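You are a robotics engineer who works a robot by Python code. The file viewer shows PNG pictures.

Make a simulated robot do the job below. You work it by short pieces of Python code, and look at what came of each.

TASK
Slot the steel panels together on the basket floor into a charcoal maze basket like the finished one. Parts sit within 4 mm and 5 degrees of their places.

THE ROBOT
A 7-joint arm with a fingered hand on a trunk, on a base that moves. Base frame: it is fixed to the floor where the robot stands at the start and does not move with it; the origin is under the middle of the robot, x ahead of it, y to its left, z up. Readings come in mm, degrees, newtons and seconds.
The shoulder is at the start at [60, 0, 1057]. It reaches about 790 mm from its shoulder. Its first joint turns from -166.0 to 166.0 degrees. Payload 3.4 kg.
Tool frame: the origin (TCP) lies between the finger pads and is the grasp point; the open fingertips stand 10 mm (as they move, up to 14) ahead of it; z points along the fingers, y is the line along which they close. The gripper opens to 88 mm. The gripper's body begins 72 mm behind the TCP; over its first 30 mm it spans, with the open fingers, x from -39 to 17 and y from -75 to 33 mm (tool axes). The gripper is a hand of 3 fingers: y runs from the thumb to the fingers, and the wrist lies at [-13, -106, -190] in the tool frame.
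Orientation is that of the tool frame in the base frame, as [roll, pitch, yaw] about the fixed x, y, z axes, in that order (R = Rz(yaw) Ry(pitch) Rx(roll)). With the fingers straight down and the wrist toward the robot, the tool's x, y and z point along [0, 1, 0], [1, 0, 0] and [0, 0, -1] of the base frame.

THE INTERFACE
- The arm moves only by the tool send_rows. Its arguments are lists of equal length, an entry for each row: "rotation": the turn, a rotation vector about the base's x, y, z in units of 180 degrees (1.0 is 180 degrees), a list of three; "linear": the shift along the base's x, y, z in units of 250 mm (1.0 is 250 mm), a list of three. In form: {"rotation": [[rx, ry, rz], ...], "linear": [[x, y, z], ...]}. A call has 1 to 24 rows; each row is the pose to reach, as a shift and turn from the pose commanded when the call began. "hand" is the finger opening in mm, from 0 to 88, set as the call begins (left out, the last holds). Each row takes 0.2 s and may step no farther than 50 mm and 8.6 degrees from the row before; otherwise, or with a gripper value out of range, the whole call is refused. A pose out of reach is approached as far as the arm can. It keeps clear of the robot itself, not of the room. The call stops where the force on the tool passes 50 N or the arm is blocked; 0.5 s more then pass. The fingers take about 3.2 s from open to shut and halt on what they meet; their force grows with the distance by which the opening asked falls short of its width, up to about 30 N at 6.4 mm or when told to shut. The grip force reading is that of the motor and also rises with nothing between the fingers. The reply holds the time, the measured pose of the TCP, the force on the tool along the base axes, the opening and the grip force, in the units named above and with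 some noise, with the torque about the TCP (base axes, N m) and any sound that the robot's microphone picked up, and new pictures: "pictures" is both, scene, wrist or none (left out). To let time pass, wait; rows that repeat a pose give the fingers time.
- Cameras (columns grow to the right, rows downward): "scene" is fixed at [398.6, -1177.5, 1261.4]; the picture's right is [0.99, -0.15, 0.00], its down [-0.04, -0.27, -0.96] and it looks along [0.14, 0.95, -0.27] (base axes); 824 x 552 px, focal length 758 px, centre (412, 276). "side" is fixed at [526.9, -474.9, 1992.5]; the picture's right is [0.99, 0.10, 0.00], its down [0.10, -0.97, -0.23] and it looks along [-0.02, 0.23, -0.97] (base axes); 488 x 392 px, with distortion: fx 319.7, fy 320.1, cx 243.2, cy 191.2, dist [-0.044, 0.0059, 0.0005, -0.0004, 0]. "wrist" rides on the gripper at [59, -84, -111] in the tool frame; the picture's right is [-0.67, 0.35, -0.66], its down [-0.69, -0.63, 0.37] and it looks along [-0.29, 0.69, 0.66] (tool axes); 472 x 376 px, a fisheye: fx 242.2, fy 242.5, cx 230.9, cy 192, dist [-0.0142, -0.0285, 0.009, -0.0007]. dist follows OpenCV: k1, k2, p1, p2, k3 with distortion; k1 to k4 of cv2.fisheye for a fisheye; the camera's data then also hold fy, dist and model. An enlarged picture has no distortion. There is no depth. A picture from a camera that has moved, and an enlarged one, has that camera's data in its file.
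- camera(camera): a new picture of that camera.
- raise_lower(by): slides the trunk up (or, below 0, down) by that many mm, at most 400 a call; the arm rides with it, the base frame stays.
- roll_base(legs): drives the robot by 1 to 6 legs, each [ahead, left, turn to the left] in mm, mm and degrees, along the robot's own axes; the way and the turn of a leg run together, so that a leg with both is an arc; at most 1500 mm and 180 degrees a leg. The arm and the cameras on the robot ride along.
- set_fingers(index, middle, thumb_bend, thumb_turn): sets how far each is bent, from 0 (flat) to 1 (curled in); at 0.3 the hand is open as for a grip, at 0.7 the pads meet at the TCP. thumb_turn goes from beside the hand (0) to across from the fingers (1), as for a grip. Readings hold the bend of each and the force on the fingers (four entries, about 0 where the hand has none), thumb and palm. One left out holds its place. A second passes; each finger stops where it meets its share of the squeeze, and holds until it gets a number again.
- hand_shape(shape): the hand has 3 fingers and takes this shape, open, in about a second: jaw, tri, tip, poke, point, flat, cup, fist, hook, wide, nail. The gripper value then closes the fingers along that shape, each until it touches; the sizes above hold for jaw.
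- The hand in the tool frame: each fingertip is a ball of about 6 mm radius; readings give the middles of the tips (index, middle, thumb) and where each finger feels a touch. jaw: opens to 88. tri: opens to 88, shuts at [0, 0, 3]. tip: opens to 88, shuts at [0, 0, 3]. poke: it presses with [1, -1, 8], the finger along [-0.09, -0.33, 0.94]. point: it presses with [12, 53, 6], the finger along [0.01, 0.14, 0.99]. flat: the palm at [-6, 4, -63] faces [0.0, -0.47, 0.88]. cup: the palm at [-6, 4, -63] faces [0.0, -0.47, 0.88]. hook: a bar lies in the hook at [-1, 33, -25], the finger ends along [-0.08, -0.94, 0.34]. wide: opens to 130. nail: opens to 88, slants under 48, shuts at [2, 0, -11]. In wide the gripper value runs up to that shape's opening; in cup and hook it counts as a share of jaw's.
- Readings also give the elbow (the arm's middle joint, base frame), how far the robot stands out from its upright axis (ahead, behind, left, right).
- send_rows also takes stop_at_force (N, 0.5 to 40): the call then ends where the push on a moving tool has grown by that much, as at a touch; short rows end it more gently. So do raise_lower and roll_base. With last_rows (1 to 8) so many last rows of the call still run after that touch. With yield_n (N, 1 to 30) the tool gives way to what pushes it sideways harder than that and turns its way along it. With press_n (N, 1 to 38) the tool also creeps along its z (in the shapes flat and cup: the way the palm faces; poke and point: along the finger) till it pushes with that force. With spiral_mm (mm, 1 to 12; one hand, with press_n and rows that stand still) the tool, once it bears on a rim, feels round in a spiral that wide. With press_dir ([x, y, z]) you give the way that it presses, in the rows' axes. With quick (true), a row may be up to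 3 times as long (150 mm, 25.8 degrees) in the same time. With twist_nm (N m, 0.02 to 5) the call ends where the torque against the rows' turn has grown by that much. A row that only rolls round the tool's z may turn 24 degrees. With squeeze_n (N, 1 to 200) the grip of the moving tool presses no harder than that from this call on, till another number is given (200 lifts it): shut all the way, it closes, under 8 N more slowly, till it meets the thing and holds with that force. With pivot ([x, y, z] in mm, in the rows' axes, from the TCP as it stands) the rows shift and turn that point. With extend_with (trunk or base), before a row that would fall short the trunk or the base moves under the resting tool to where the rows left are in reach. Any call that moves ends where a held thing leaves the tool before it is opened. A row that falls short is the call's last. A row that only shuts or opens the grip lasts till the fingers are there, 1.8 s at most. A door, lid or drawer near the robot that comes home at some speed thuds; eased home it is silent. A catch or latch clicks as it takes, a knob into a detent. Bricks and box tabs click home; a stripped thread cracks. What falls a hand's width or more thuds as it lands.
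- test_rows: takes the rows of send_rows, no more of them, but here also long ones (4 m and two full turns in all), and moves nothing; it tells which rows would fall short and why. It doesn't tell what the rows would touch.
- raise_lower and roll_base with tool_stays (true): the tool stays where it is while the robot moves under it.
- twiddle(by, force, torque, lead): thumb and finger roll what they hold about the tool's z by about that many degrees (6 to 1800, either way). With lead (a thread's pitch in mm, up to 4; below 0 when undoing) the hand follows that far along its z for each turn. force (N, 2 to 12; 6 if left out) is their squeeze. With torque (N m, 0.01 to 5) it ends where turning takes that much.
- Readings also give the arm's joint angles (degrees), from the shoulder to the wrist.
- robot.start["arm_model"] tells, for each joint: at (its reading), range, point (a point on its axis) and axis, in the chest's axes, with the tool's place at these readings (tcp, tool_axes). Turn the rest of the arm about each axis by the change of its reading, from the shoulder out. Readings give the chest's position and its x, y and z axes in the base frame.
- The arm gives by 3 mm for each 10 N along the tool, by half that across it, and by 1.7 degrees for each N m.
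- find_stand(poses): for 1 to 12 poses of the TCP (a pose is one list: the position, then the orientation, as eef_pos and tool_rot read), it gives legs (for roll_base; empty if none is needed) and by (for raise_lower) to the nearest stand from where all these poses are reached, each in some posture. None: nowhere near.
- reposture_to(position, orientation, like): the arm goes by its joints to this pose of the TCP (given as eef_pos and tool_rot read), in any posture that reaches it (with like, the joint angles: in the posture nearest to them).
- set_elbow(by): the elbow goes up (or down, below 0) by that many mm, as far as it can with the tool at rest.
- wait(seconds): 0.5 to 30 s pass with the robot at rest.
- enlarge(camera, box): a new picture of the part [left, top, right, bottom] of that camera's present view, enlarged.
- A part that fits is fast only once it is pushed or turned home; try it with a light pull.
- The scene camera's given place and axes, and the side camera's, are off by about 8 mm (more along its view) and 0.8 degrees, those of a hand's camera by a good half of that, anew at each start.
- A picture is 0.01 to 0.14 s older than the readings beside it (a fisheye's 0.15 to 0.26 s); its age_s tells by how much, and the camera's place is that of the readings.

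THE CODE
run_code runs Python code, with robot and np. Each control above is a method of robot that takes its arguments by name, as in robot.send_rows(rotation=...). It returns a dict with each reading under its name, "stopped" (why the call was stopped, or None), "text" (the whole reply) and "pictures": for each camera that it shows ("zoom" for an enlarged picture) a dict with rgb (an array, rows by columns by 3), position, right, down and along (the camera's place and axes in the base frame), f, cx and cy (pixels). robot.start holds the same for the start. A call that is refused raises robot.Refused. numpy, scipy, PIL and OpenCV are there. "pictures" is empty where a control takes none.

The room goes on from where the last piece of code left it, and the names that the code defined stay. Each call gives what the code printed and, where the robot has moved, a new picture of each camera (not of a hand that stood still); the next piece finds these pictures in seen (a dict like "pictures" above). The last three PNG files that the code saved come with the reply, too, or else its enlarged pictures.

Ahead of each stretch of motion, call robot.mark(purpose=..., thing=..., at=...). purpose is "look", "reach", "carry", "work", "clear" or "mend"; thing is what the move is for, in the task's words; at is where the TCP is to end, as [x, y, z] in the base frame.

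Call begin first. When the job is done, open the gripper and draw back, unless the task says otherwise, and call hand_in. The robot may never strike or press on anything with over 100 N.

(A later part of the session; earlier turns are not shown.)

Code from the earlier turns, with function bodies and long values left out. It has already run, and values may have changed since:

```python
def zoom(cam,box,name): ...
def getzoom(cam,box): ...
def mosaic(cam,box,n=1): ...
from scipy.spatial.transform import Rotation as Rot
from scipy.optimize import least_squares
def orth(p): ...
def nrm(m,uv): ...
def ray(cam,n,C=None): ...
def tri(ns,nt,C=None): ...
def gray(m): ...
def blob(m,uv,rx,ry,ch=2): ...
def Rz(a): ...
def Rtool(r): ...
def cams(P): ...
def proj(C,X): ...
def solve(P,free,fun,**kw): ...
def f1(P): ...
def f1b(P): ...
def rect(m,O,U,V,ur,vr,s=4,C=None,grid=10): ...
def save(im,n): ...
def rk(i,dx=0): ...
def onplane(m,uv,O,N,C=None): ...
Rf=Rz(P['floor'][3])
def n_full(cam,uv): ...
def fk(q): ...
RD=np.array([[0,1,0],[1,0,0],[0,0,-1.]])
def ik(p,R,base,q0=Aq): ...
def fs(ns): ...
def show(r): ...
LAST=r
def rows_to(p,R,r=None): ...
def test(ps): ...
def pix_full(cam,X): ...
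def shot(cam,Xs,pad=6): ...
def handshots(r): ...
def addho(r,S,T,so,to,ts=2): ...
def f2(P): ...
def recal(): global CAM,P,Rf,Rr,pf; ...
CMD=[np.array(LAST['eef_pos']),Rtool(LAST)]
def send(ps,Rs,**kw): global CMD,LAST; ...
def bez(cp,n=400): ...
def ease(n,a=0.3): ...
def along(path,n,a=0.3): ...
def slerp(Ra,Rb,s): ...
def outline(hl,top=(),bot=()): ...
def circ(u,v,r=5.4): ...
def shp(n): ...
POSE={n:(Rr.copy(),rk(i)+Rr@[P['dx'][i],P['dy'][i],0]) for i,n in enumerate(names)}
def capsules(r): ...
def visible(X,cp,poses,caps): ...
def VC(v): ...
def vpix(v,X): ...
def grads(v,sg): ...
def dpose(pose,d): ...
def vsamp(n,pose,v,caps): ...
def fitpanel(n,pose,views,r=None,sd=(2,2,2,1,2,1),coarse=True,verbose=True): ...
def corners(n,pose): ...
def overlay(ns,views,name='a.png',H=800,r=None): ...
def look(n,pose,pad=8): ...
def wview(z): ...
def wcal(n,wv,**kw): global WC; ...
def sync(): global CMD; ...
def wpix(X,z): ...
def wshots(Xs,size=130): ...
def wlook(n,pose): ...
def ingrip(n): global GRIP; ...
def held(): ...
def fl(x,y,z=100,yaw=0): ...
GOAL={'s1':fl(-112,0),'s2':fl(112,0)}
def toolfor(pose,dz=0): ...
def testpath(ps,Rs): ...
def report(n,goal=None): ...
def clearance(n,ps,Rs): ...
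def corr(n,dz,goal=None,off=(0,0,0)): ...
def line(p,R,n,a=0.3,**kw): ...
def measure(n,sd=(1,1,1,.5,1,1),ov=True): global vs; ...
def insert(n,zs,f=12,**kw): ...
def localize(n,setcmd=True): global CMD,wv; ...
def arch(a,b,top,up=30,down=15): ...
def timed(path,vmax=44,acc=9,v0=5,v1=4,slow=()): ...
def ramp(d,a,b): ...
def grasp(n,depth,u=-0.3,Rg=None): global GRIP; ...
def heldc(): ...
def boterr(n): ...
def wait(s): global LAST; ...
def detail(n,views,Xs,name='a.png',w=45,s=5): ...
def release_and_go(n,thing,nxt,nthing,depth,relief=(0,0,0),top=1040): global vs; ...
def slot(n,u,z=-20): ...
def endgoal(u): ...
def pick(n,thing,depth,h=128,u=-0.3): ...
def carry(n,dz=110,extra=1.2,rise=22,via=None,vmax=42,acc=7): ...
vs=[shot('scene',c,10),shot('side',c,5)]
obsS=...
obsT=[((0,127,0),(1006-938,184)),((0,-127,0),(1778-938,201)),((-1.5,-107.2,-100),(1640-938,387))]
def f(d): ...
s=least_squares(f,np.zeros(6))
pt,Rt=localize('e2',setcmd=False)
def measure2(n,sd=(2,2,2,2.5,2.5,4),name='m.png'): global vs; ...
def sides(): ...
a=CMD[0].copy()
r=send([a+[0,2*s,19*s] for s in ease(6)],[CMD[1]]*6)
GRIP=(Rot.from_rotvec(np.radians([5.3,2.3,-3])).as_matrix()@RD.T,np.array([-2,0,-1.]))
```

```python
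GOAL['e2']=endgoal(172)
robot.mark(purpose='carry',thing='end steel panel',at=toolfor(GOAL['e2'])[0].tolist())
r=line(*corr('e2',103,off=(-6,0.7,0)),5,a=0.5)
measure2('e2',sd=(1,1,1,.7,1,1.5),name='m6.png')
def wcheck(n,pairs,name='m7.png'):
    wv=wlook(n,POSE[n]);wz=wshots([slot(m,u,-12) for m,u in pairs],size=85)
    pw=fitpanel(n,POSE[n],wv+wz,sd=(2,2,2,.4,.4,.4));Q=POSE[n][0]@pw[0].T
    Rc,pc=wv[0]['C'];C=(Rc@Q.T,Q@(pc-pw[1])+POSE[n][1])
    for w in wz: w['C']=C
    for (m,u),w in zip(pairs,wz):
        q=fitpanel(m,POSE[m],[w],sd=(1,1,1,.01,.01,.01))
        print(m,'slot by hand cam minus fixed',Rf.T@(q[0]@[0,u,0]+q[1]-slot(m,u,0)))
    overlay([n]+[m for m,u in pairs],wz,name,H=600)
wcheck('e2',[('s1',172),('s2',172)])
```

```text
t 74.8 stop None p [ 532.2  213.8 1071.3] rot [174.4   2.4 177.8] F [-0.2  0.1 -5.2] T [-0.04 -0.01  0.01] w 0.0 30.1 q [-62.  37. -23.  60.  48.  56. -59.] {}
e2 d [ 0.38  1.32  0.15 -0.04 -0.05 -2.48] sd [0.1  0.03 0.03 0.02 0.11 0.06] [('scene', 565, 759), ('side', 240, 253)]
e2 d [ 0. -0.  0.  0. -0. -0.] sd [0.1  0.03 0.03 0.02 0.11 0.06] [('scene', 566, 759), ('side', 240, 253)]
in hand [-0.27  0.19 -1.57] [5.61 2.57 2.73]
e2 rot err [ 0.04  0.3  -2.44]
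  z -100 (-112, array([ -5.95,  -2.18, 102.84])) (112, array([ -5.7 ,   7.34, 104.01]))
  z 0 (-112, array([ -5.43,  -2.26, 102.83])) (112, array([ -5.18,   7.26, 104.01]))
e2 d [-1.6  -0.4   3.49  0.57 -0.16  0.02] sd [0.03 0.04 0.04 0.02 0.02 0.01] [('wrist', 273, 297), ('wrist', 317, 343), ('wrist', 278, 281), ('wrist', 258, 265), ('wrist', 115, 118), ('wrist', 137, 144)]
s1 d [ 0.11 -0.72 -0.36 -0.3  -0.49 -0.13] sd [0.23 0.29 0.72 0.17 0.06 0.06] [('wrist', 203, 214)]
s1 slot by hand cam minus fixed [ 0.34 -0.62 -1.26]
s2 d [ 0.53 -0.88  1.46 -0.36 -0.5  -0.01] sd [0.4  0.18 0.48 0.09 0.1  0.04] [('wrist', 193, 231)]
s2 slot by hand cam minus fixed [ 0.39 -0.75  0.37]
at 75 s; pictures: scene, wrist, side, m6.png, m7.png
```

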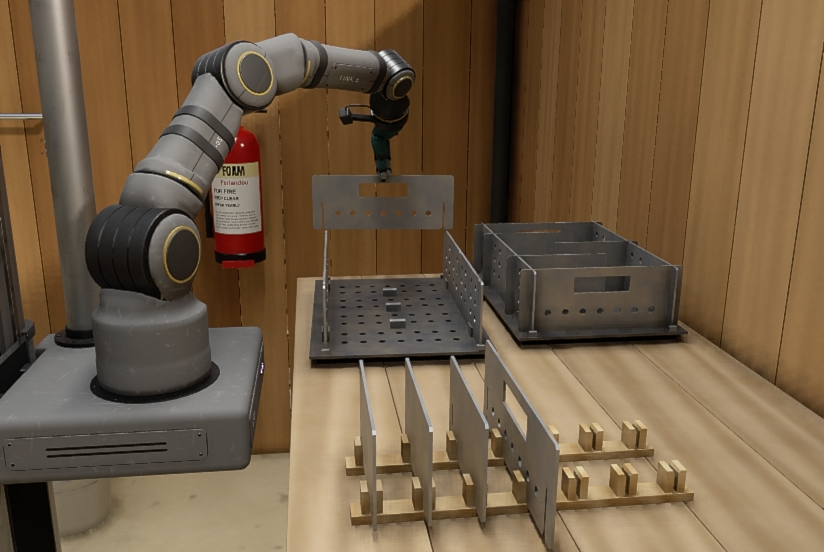

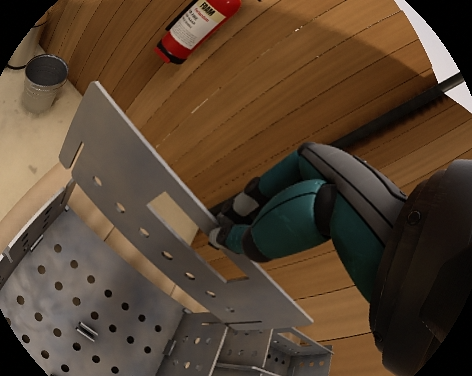

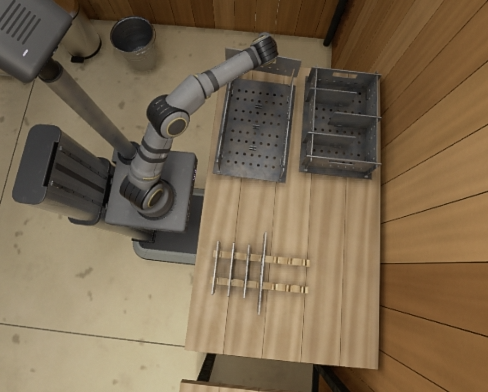

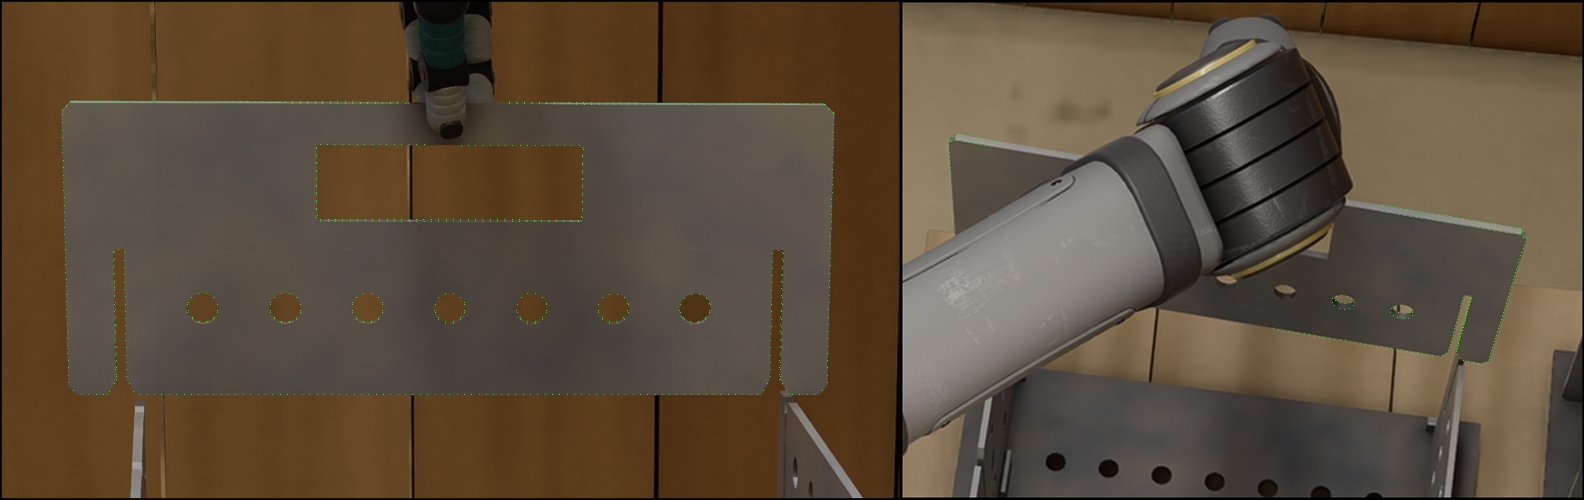

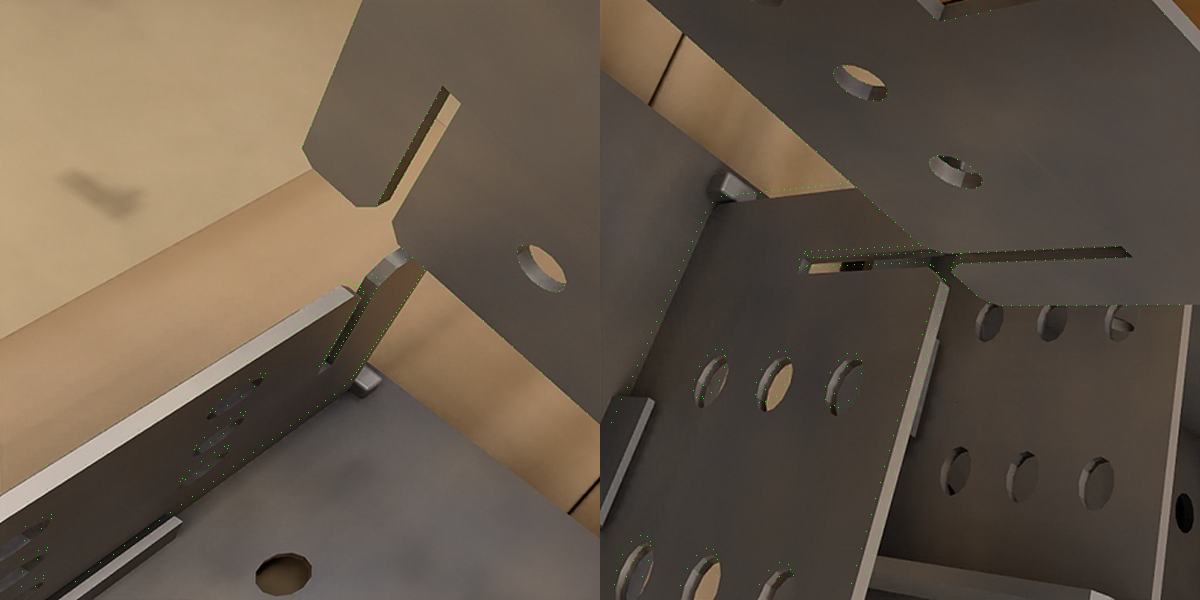

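```python
r=line(*corr('e2',101.5,off=(-6,0.2,0)),7,a=0.5)
measure2('e2',sd=(1,1,1,.7,1,1.5),name='m8.png')
e=boterr('e2')
if np.abs(e[:,1]+0.3).max()<2.2:
    r=line(*corr('e2',93,off=(-6,0.2,0)),5,a=0.5,stop_at_force=4)
    measure2('e2',sd=(1,1,1,.7,1,1.5),name='m8.png')
```

```text
t 76.4 stop None p [ 530.2  211.5 1070. ] rot [ 174.7    2.9 -179.6] F [ 0.4 -0.2 -3.8] T [-0.01 -0.03 -0.05] w 0.0 29.9 q [-61.  37. -22.  61.  48.  57. -62.] {}
e2 d [-0.9  -0.48 -1.13  0.99 -0.05  1.08] sd [0.1  0.03 0.03 0.02 0.1  0.06] [('scene', 630, 826), ('side', 219, 242)]
e2 d [ 0.  0. -0. -0.  0. -0.] sd [0.1  0.03 0.03 0.02 0.1  0.06] [('scene', 630, 826), ('side', 220, 242)]
in hand [-1.   -0.86 -0.49] [5.52 3.61 1.7 ]
e2 rot err [-0.19  0.78  1.23]
  z -100 (-112, array([-7.79,  1.27, 99.48])) (112, array([ -7.73,  -3.53, 102.53]))
  z 0 (-112, array([-6.43,  1.63, 99.47])) (112, array([ -6.38,  -3.17, 102.52]))
at 76 s; pictures: scene, wrist, side, m8.png
```

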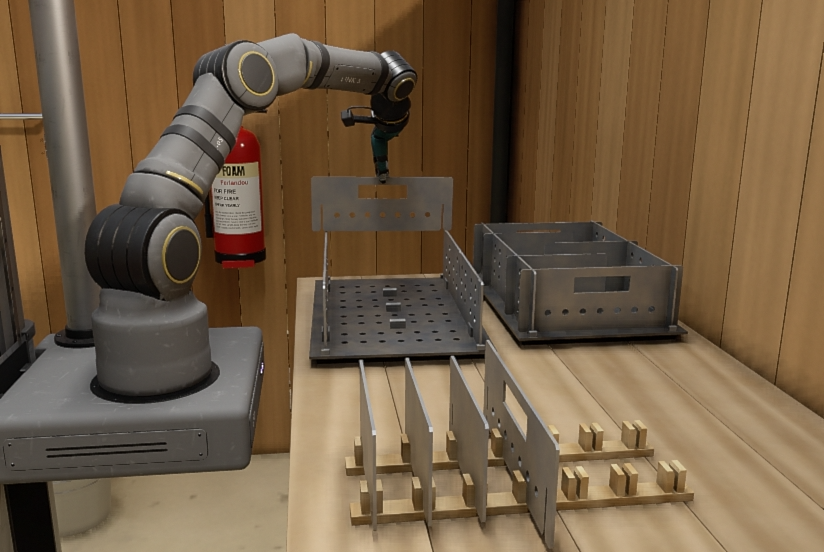

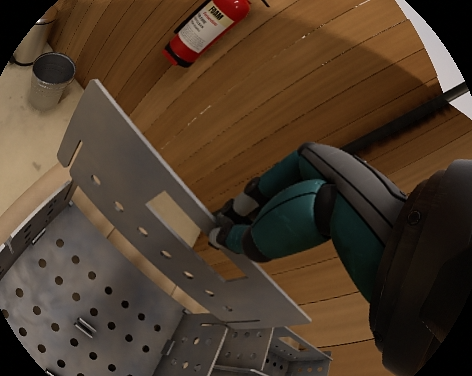

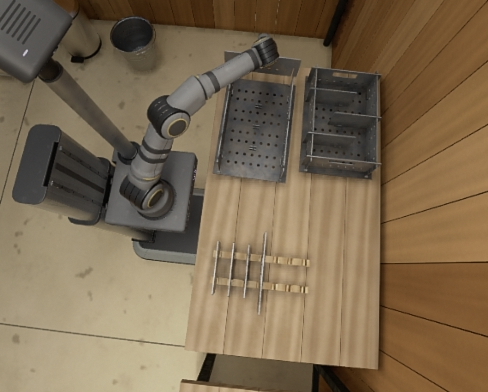

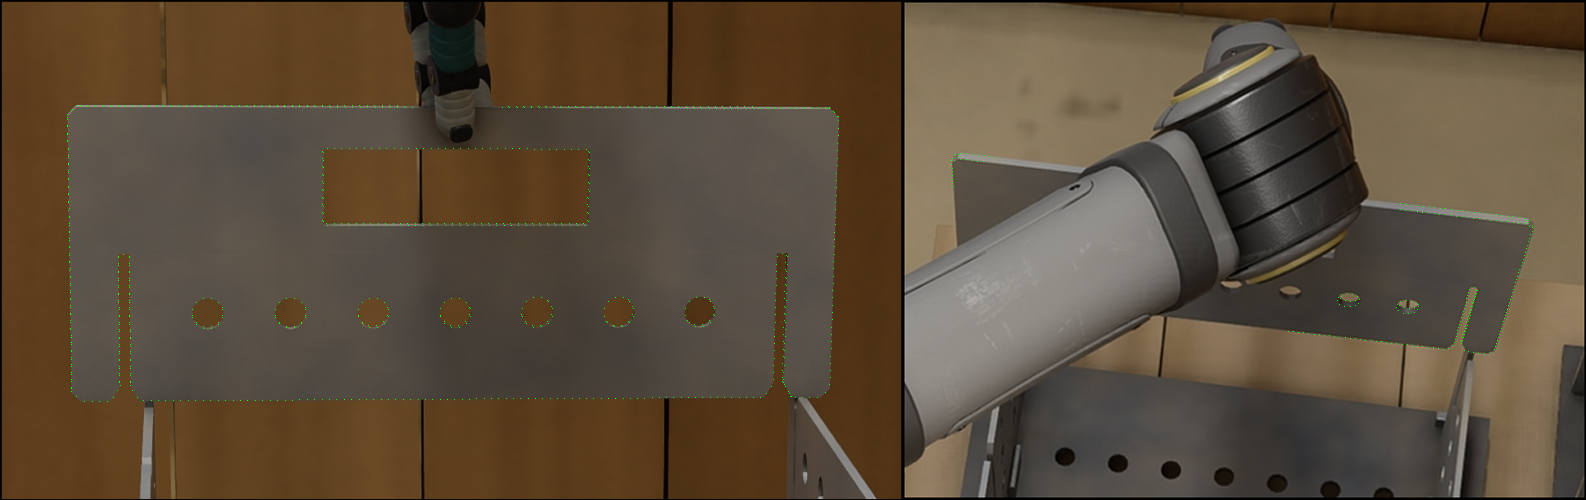

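```python
def nudge(d,rot=(0,0,0),n=5,**kw):
    return line(CMD[0]+Rf@np.array(d,float),Rot.from_rotvec(np.radians(Rf@np.array(rot,float))).as_matrix()@CMD[1],n,a=0.5,**kw)
r=nudge((0.5,0.8,-2.3),(0,0,-1.1),6);print(r['fingertips'])
measure2('e2',sd=(1,1,1,.7,1,1.5),name='m9.png')
```

```text
t 77.9 stop None p [ 531.   213.3 1067.6] rot [174.4   3.1 179.3] F [ 0.  -0.3 -5.4] T [ 0.   -0.03 -0.01] w 0.0 30.3 q [-61.  37. -22.  61.  48.  56. -62.] {}
[[4.9, 3.1, 2.8], [-7.0, 4.1, 3.0], [0.9, -5.9, 2.8]]
e2 d [-0.42  0.6   0.29  0.23 -0.18 -0.  ] sd [0.1  0.03 0.03 0.02 0.1  0.06] [('scene', 587, 787), ('side', 225, 245)]
e2 d [ 0.  0. -0. -0.  0.  0.] sd [0.1  0.03 0.03 0.02 0.1  0.06] [('scene', 589, 787), ('side', 224, 245)]
in hand [-0.49 -1.29 -0.86] [5.33 3.83 1.72]
e2 rot err [0.3  0.81 0.14]
  z -100 (-112, array([-7.64,  1.36, 97.31])) (112, array([ -7.62,   0.79, 100.49]))
  z 0 (-112, array([-6.22,  0.84, 97.3 ])) (112, array([ -6.2 ,   0.27, 100.48]))
at 78 s; pictures: scene, wrist, side, m9.png
```

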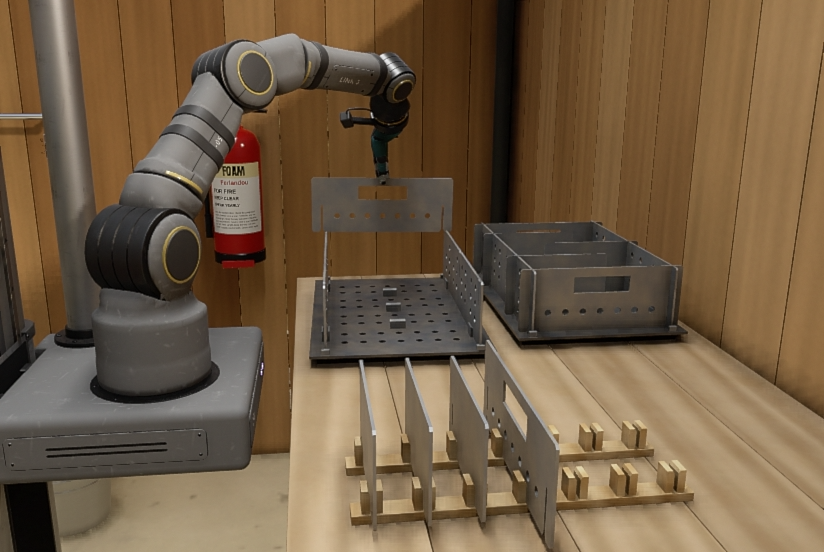

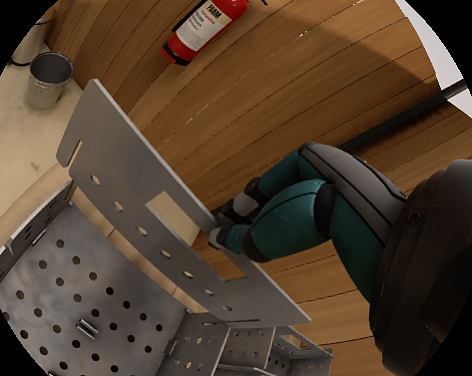

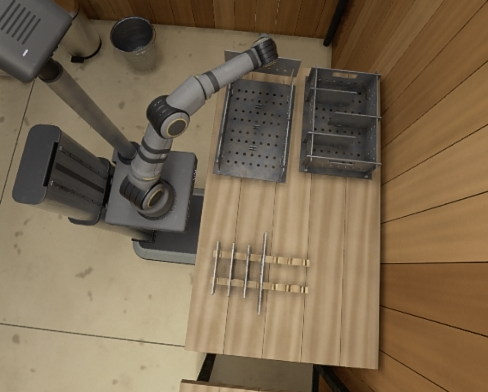

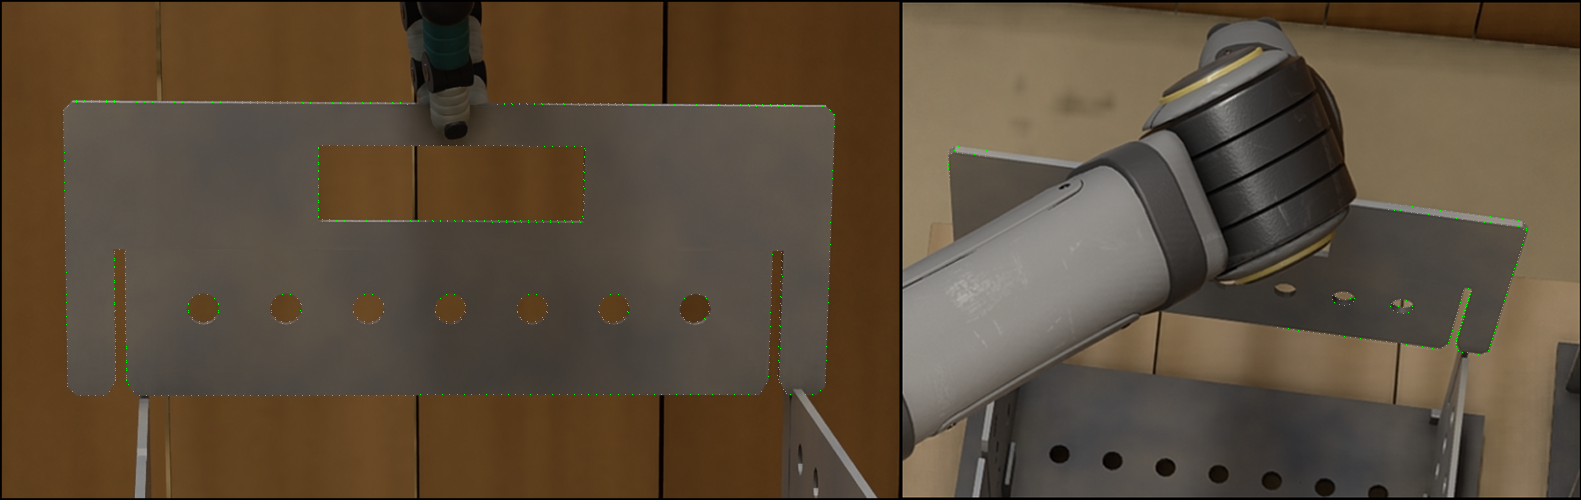

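```python
r=nudge((0.5,-0.5,-12),(0,0,0),5,stop_at_force=4);print(r['fingertips'])
measure2('e2',sd=(1,1,1,1,1,1.5),name='m10.png')
```

```text
t 79.1 stop None p [ 532.2  211.7 1056.5] rot [174.4   3.1 179.3] F [ 0.4  0.5 -5.4] T [ 0.    0.   -0.03] w 0.0 29.5 q [-61.  37. -21.  64.  48.  54. -63.] {}
[[4.9, 3.1, 2.8], [-7.0, 4.1, 3.0], [0.9, -5.9, 2.8]]
e2 d [ 0.49 -0.12  0.11 -0.15  0.22 -0.07] sd [0.1  0.03 0.03 0.02 0.09 0.06] [('scene', 569, 763), ('side', 228, 240)]
e2 d [ 0.  0. -0. -0.  0. -0.] sd [0.1  0.03 0.03 0.02 0.09 0.06] [('scene', 569, 763), ('side', 228, 240)]
in hand [-0.58 -0.72 -0.91] [5.55 3.68 1.77]
e2 rot err [0.08 0.66 0.08]
  z -100 (-112, array([-6.05, -0.14, 86.61])) (112, array([-6.04, -0.44, 89.21]))
  z 0 (-112, array([-4.89, -0.28, 86.6 ])) (112, array([-4.88, -0.58, 89.2 ]))
at 79 s; pictures: scene, wrist, side, m10.png
```

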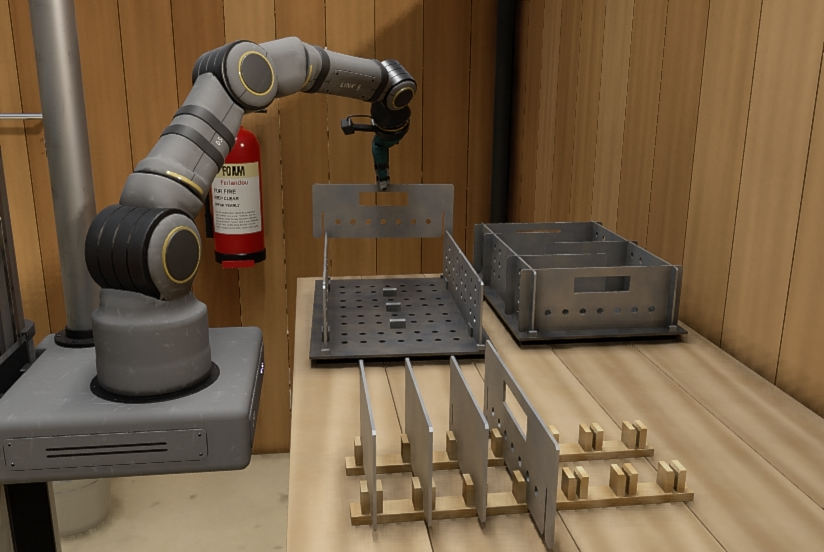

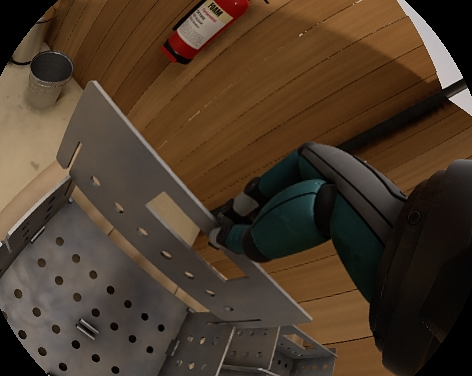

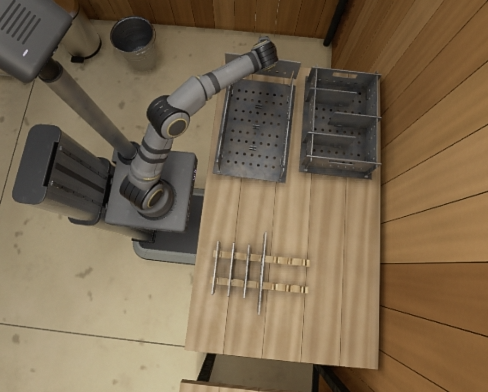

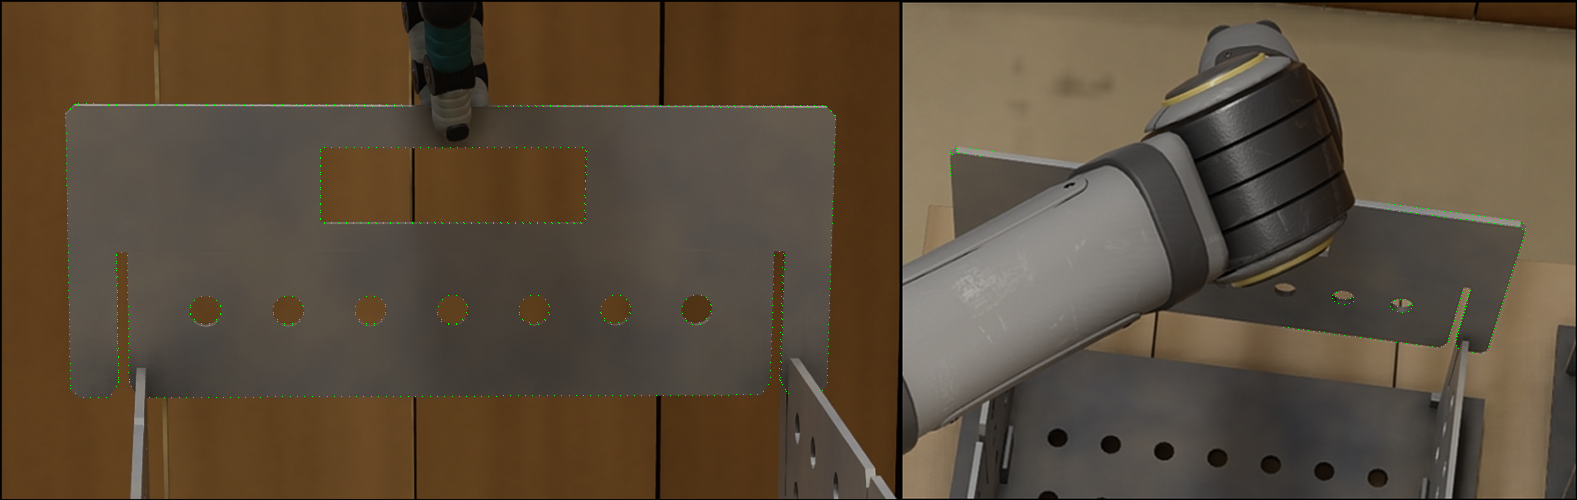

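```python
r=line(*corr('e2',53,off=(-0.7,-0.2,0)),9,a=0.25,stop_at_force=4)
measure2('e2',sd=(1,1,1,1,1,1.5),name='m11.png')
e=boterr('e2')
if np.abs(e[:,:2]).max()<2.2 and not r['stopped']:
    r=line(*corr('e2',40,off=(0,-0.2,0)),5,a=0.4,stop_at_force=5)
    measure2('e2',sd=(1,1,1,1,1,1.5),name='m11.png')
```

```text
t 81.2 stop None p [ 536.2  212.8 1020.5] rot [174.5   3.3 179.3] F [-0.1  0.2 -5.9] T [ 0.    0.   -0.04] w 0.0 29.9 q [-60.  38. -19.  67.  50.  50. -68.] {}
e2 d [-0.45  0.27  0.01  0.3   0.18  0.02] sd [0.11 0.04 0.04 0.03 0.09 0.07] [('scene', 503, 696), ('side', 172, 201)]
e2 d [ 0. -0.  0.  0.  0. -0.] sd [0.12 0.04 0.04 0.03 0.09 0.07] [('scene', 503, 696), ('side', 172, 201)]
in hand [-0.4  -1.09 -0.97] [5.73 3.99 1.77]
e2 rot err [-0.2   0.76  0.09]
  z -100 (-112, array([-2.44,  0.26, 50.43])) (112, array([-2.42, -0.08, 53.42]))
  z 0 (-112, array([-1.1 ,  0.61, 50.42])) (112, array([-1.08,  0.27, 53.41]))
at 81 s; pictures: scene, wrist, side, m11.png
```

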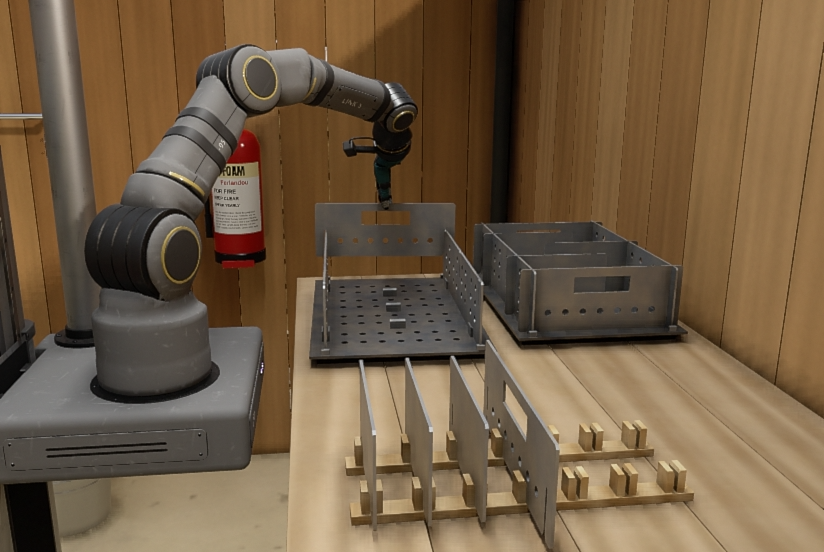

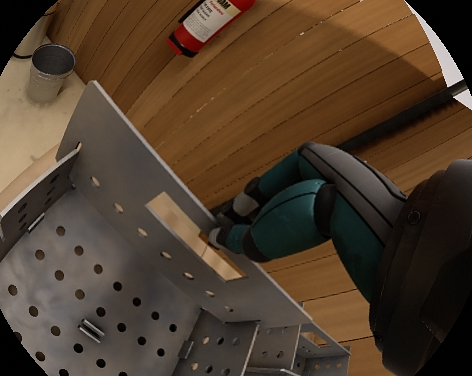

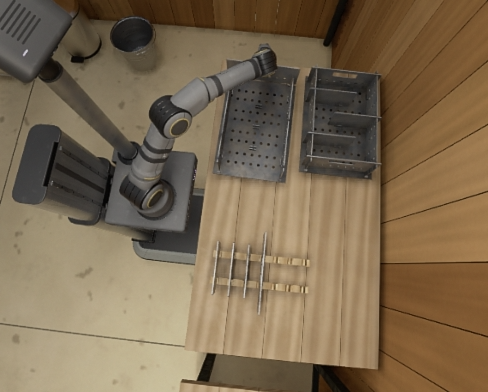

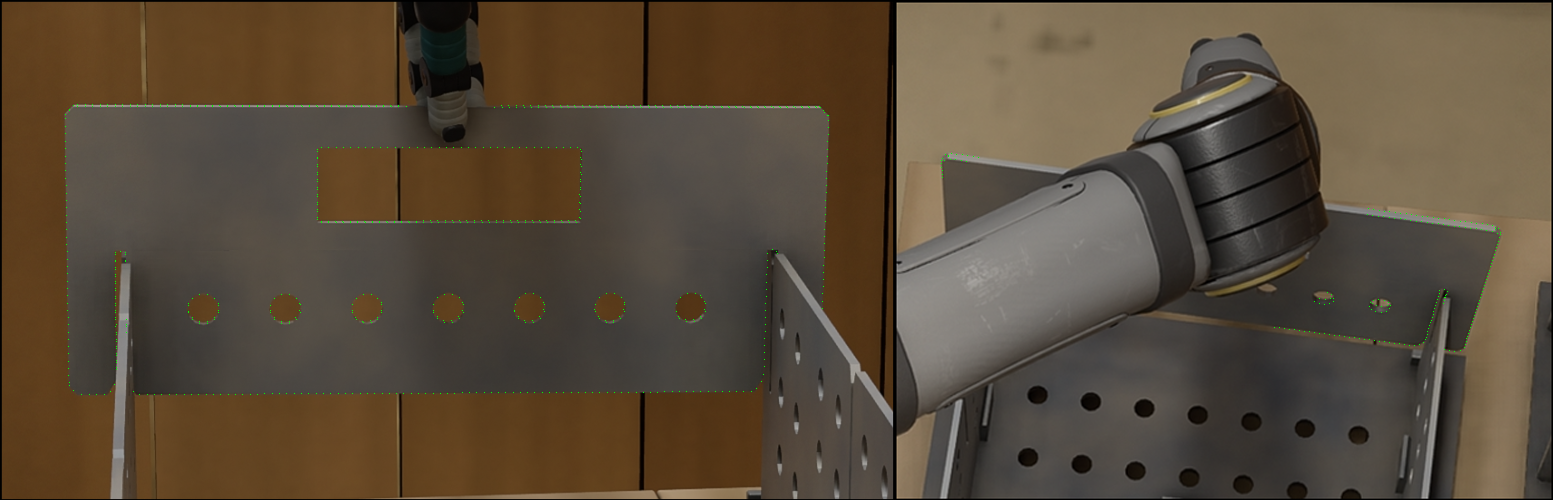

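```python
def steps(ds,**kw):
    a=CMD[0].copy();return send([a+Rf@np.array(d,float) for d in ds],[CMD[1]]*len(ds),**kw)
r=steps([(0.9,-0.1,-0.4),(1.6,-0.3,-1.8),(1.6,-0.4,-4.5),(1.5,-0.4,-8),(1.3,-0.4,-12),(1.2,-0.4,-15)],stop_at_force=6)
measure2('e2',sd=(1,1,1,1,1,1),name='m12.png')
e=boterr('e2')
if not r['stopped'] and e[:,2].max()<42 and np.abs(e[:,:2]).max()<1.5:
    h=e[:,2].mean()+2.2;top=Rf.T@(POSE['e2'][1]-GOAL['e2'][1])
    r=nudge((-top[0],-top[1]*0.5,-h),n=11,stop_at_force=11)
    measure2('e2',sd=(1,1,1.5,1,1,1),name='m12.png')
```

```text
t 82.9 stop None p [ 537.1  213.4 1004.4] rot [174.5   3.3 179.3] F [ 0.8 -0.8 -5.4] T [-0.02 -0.01 -0.05] w 0.0 30.1 q [-59.  39. -18.  69.  51.  48. -70.] {}
e2 d [-0.83 -0.78  1.07 -0.79  0.64  0.03] sd [0.14 0.04 0.04 0.03 0.11 0.08] [('scene', 479, 664), ('side', 154, 173)]
e2 d [ 0.  0. -0.  0.  0. -0.] sd [0.14 0.04 0.04 0.03 0.11 0.08] [('scene', 479, 663), ('side', 154, 173)]
in hand [-0.96 -1.6  -2.06] [6.38 3.21 1.67]
e2 rot err [-0.84 -0.02  0.13]
  z -100 (-112, array([ 0.33, -0.75, 36.93])) (112, array([ 0.33, -1.25, 36.85]))
  z 0 (-112, array([ 0.3 ,  0.72, 36.92])) (112, array([ 0.3 ,  0.22, 36.84]))
t 85.6 stop None p [537.5 211.1 968.4] rot [174.5   3.6 179.2] F [ 1.9  2.9 -0.2] T [ 0.03 -0.03  0.01] w 0.0 30.0 q [-60.  41. -18.  73.  56.  44. -76.] {}
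e2 d [ 1.73  1.45 -0.75  0.31 -0.63 -0.04] sd [0.16 0.05 0.05 0.03 0.1  0.09] [('scene', 431, 625), ('side', 144, 172)]
e2 d [ 0. -0. -0. -0. -0. -0.] sd [0.16 0.05 0.05 0.03 0.1  0.09] [('scene', 433, 627), ('side', 144, 172)]
in hand [ 0.38 -0.14 -1.21] [5.75 3.51 1.75]
e2 rot err [-0.2  -0.02 -0.02]
  z -100 (-112, array([-0.54, -0.7 ,  0.13])) (112, array([-0.54, -0.62,  0.07]))
  z 0 (-112, array([-0.57, -0.35,  0.13])) (112, array([-0.57, -0.27,  0.07]))
at 86 s; pictures: scene, wrist, side, m12.png
```

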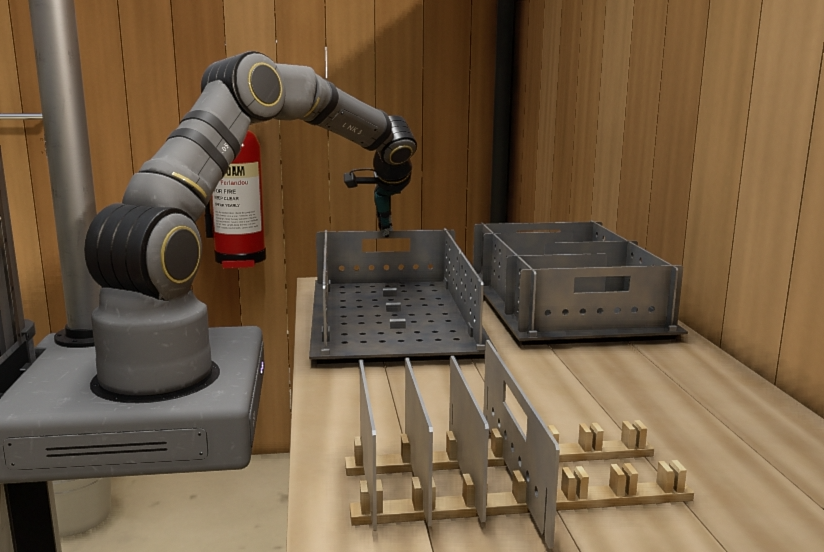

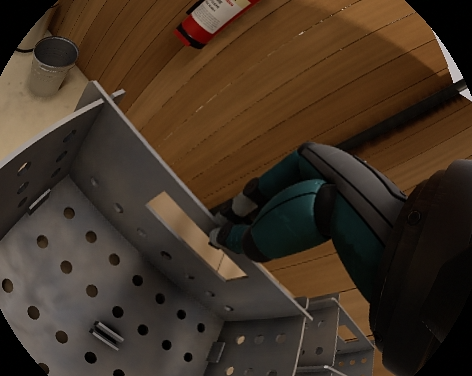

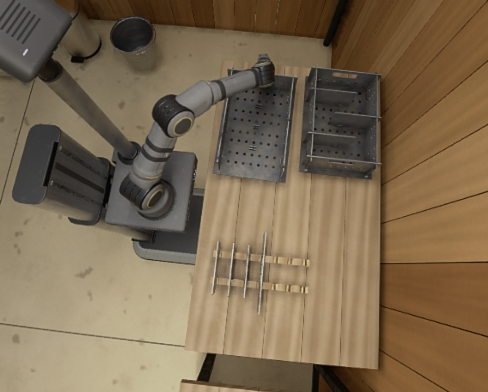

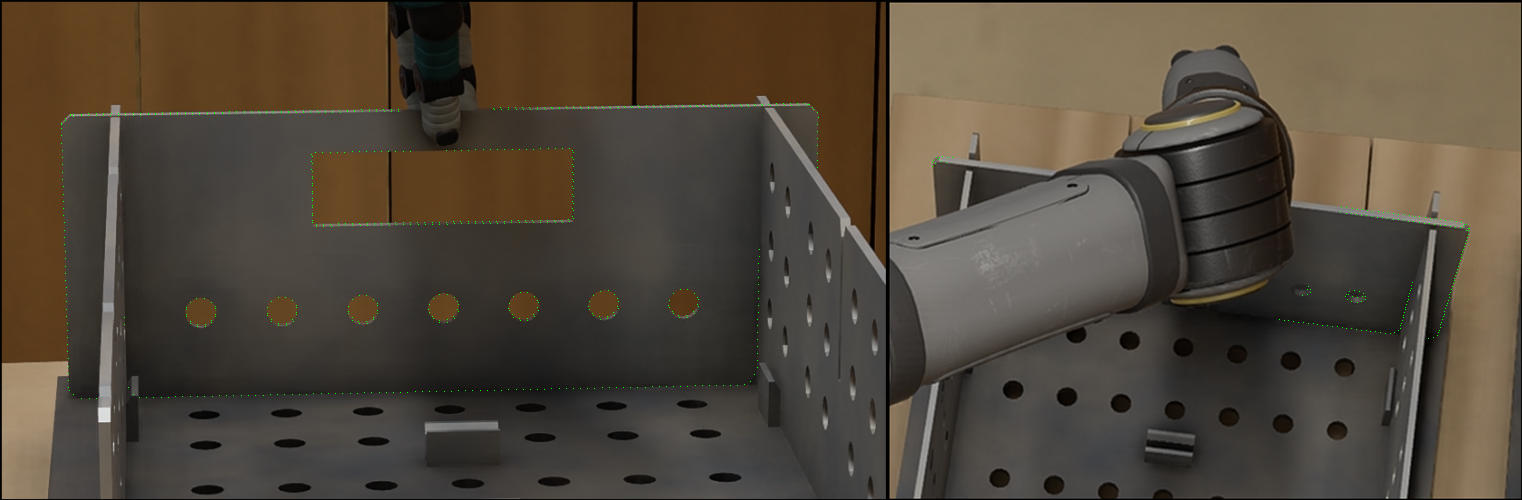

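```python
release_and_go('e2','end steel panel','e1','second end steel panel',6,relief=(0.4,0.6,0))
sides()
GOAL['e1']=endgoal(-172);print(GOAL['e1'][1])
print('near',test([([595,-488,956],0),([595,-488,1085],0),([525,-133,1085],88),([525,-133,960],88)]))
```

```text
t 87.9 stop None p [538.6 213.4 968.3] rot [174.5   3.3 179.3] F [-0.6  0.3 -0.7] T [0.02 0.01 0.03] w 23.5 0.1 q [-59.  42. -18.  72.  56.  44. -75.] {}
e2 d [-0.28 -0.31  1.52  0.08 -0.07  0.09] sd [0.05 0.04 0.06 0.03 0.03 0.03] [('wrist', 174, 217), ('wrist', 206, 262), ('wrist', 245, 269), ('wrist', 162, 195)]
true tool [536.98 214.53 964.98] [174.52   3.62 179.18] minus cmd [-1.5   2.62 -3.42] [-0.08 -0.01  0.06] minus reading [-1.62  1.13 -3.32]
20
every row is in reach max step 45.5
t 93.1 stop None p [ 595.  -491.   983.8] rot [179.9   0.   90.1] F [0.5 0.3 0.6] T [ 0.    0.   -0.01] w 23.7 0.1 q [-18.  21. -64. 111.  65.  47. -82.] {}
e1 d [-1.23  2.55  3.01  0.07  0.05  0.02] sd [0.04 0.05 0.06 0.03 0.02 0.02] [('wrist', 259, 292), ('wrist', 312, 353), ('wrist', 309, 359), ('wrist', 277, 314)]
true tool [ 596.64 -492.02  980.65] [179.75   0.29  90.02] minus cmd [ 1.71 -4.17 -3.84] [-0.29 -0.25  0.16] minus reading [ 1.64 -1.02 -3.15]
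[ 594.93 -487.85  960.49]
e2 d [ 0.11 -0.01 -0.03  0.03 -0.07  0.02] sd [0.05 0.05 0.04 0.04 0.06 0.05] [('scene', 346, 475), ('side', 601, 656)]
e2 rot err [-0.13  0.01  0.  ]
  z -100 (-112, array([-0.56, -0.45,  0.05])) (112, array([-0.56, -0.46,  0.09]))
  z 0 (-112, array([-0.54, -0.22,  0.05])) (112, array([-0.54, -0.23,  0.09]))
s1 d [ 0.04  0.38  0.08  0.03 -0.02  0.06] sd [0.02 0.12 0.1  0.03 0.02 0.01] [('scene', 507, 976), ('side', 688, 995)]
s1 rot err [0.03 0.03 0.06]
  z -100 (-130, array([0.21, 0.43, 0.  ])) (130, array([-0.05,  0.43,  0.15]))
  z 0 (-130, array([0.26, 0.37, 0.  ])) (130, array([-0.01,  0.37,  0.15]))
s2 d [ 8.32  0.65  2.81  0.   -5.89 -0.04] sd [0.11 0.6  0.6  0.07 0.16 0.04] [('scene', 18, 106), ('side', 263, 915)]
s2 rot err [ 0.   -5.8  -0.04]
  z -100 (-130, array([16.45,  0.65,  3.19])) (130, array([16.63,  0.65,  3.21]))
  z 0 (-130, array([6.35, 0.65, 2.68])) (130, array([6.53, 0.65, 2.7 ]))
[ 529.08 -132.21  969.46]
near every row is in reach
fingertips at the last pose, as now bent (base frame): [[521.0, -114.0, 959.0], [535.0, -114.0, 959.0], [524.0, -151.0, 960.0]]
at 93 s; pictures: scene, wrist, side, a.png
```

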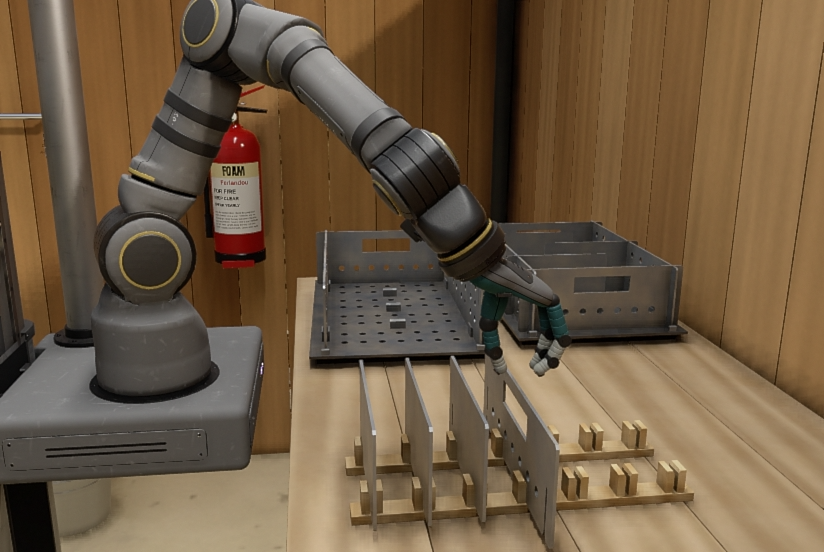

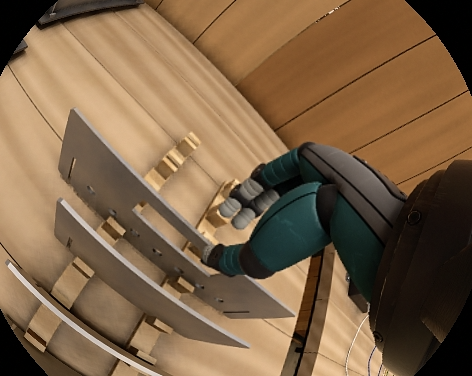

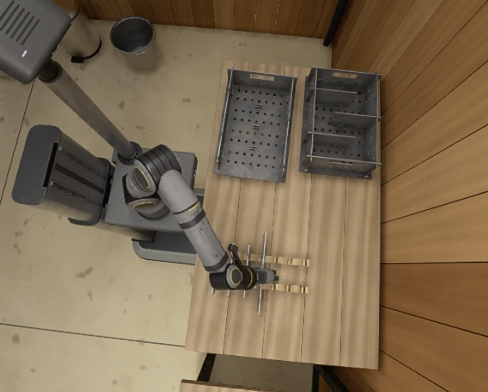

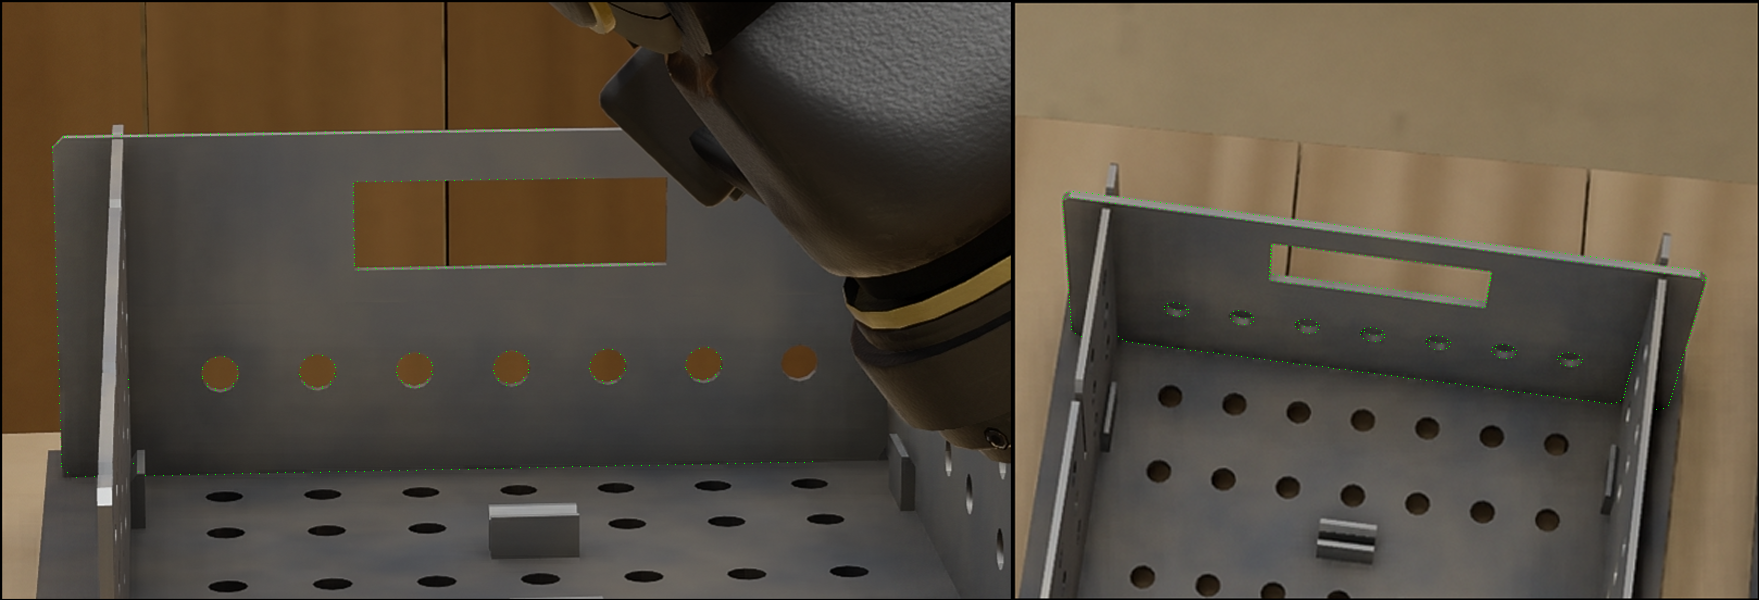

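```python
POSE['s2']=fl(112,-0.5)
POSE['s2']=fitpanel('s2',POSE['s2'],[shot('side',corners('s2',POSE['s2']))],sd=(.05,.5,.01,.01,.01,.05),coarse=False);report('s2')
POSE['s2']=fl(112,-0.5)
GOAL['e1']=endgoal(-172);print(GOAL['e1'][1])
pick('e1','second end steel panel',6,u=-0.9)
```

```text
s2 d [ 0.19 -0.21  0.    0.01  0.2  -0.01] sd [0.04 0.15 0.03 0.04 0.06 0.02] [('side', 589, 947)]
s2 rot err [ 0.01  0.2  -0.01]
  z -100 (-130, array([-0.11, -0.71, -0.01])) (130, array([-0.07, -0.71,  0.01]))
  z 0 (-130, array([ 0.24, -0.72, -0.01])) (130, array([ 0.28, -0.72,  0.01]))
[ 524.9  -132.63  969.46]
t 94.4 stop None p [ 592.4 -487.1  959.5] rot [-179.7   -0.6   89.4] F [ 0.1  0.3 -0.3] T [-0.01  0.   -0.02] w 23.7 0.0 q [-16.  23. -61. 114.  69.  45. -86.] {}
t 96.0 stop None p [ 592.6 -486.6  960. ] rot [-179.7   -0.6   89.4] F [ 0.5 -1.3 -0.2] T [ 0.02 -0.02 -0.02] w 0.0 29.6 q [-16.  23. -61. 114.  69.  45. -86.] {}
[[5.4, 3.4, 2.4], [-8.0, 2.5, 3.1], [1.0, -6.2, 1.9]] [19.3, 9.4, 0.0, 0.0, 28.1, 0.0] [[4.8, 0.6, 3.2], [-9.0, 0.1, 3.4], [0.3, -3.0, 2.4]]
in hand [-1.22  2.34 -0.51] [-0.23 -0.6  -0.44]
t 98.3 stop None p [ 594.2 -488.7 1088.9] rot [-179.7   -0.6   89.5] F [-0.2 -0.1 -6. ] T [ 0.   -0.04  0.04] w 0.0 30.5 q [-31.  12. -76.  99.  45.  56. -61.] {}
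[[5.6, 2.0, 3.2], [-9.3, 3.7, 2.6], [1.0, -6.2, 1.9]] [19.8, 9.3, 0.1, 0.0, 28.6, 0.0]
e1 d [-4.05  1.77  1.14 -0.17  5.34  1.05] sd [0.03 0.07 0.03 0.01 0.02 0.01] [('scene', 583, 634), ('side', 436, 512)]
in hand [ 0.62  0.13 -1.54] [ 5.12 -0.78 -1.46]
e1 rot err [ -4.41   4.02 -86.6 ]
  z -100 (-112, array([ -32.77, -464.76,  121.64])) (112, array([ 179.06, -241.97,  121.21]))
  z 0 (-112, array([ -23.37, -464.05,  121.19])) (112, array([ 188.47, -241.27,  120.76]))
at 98 s; pictures: scene, wrist, side, a.png
```

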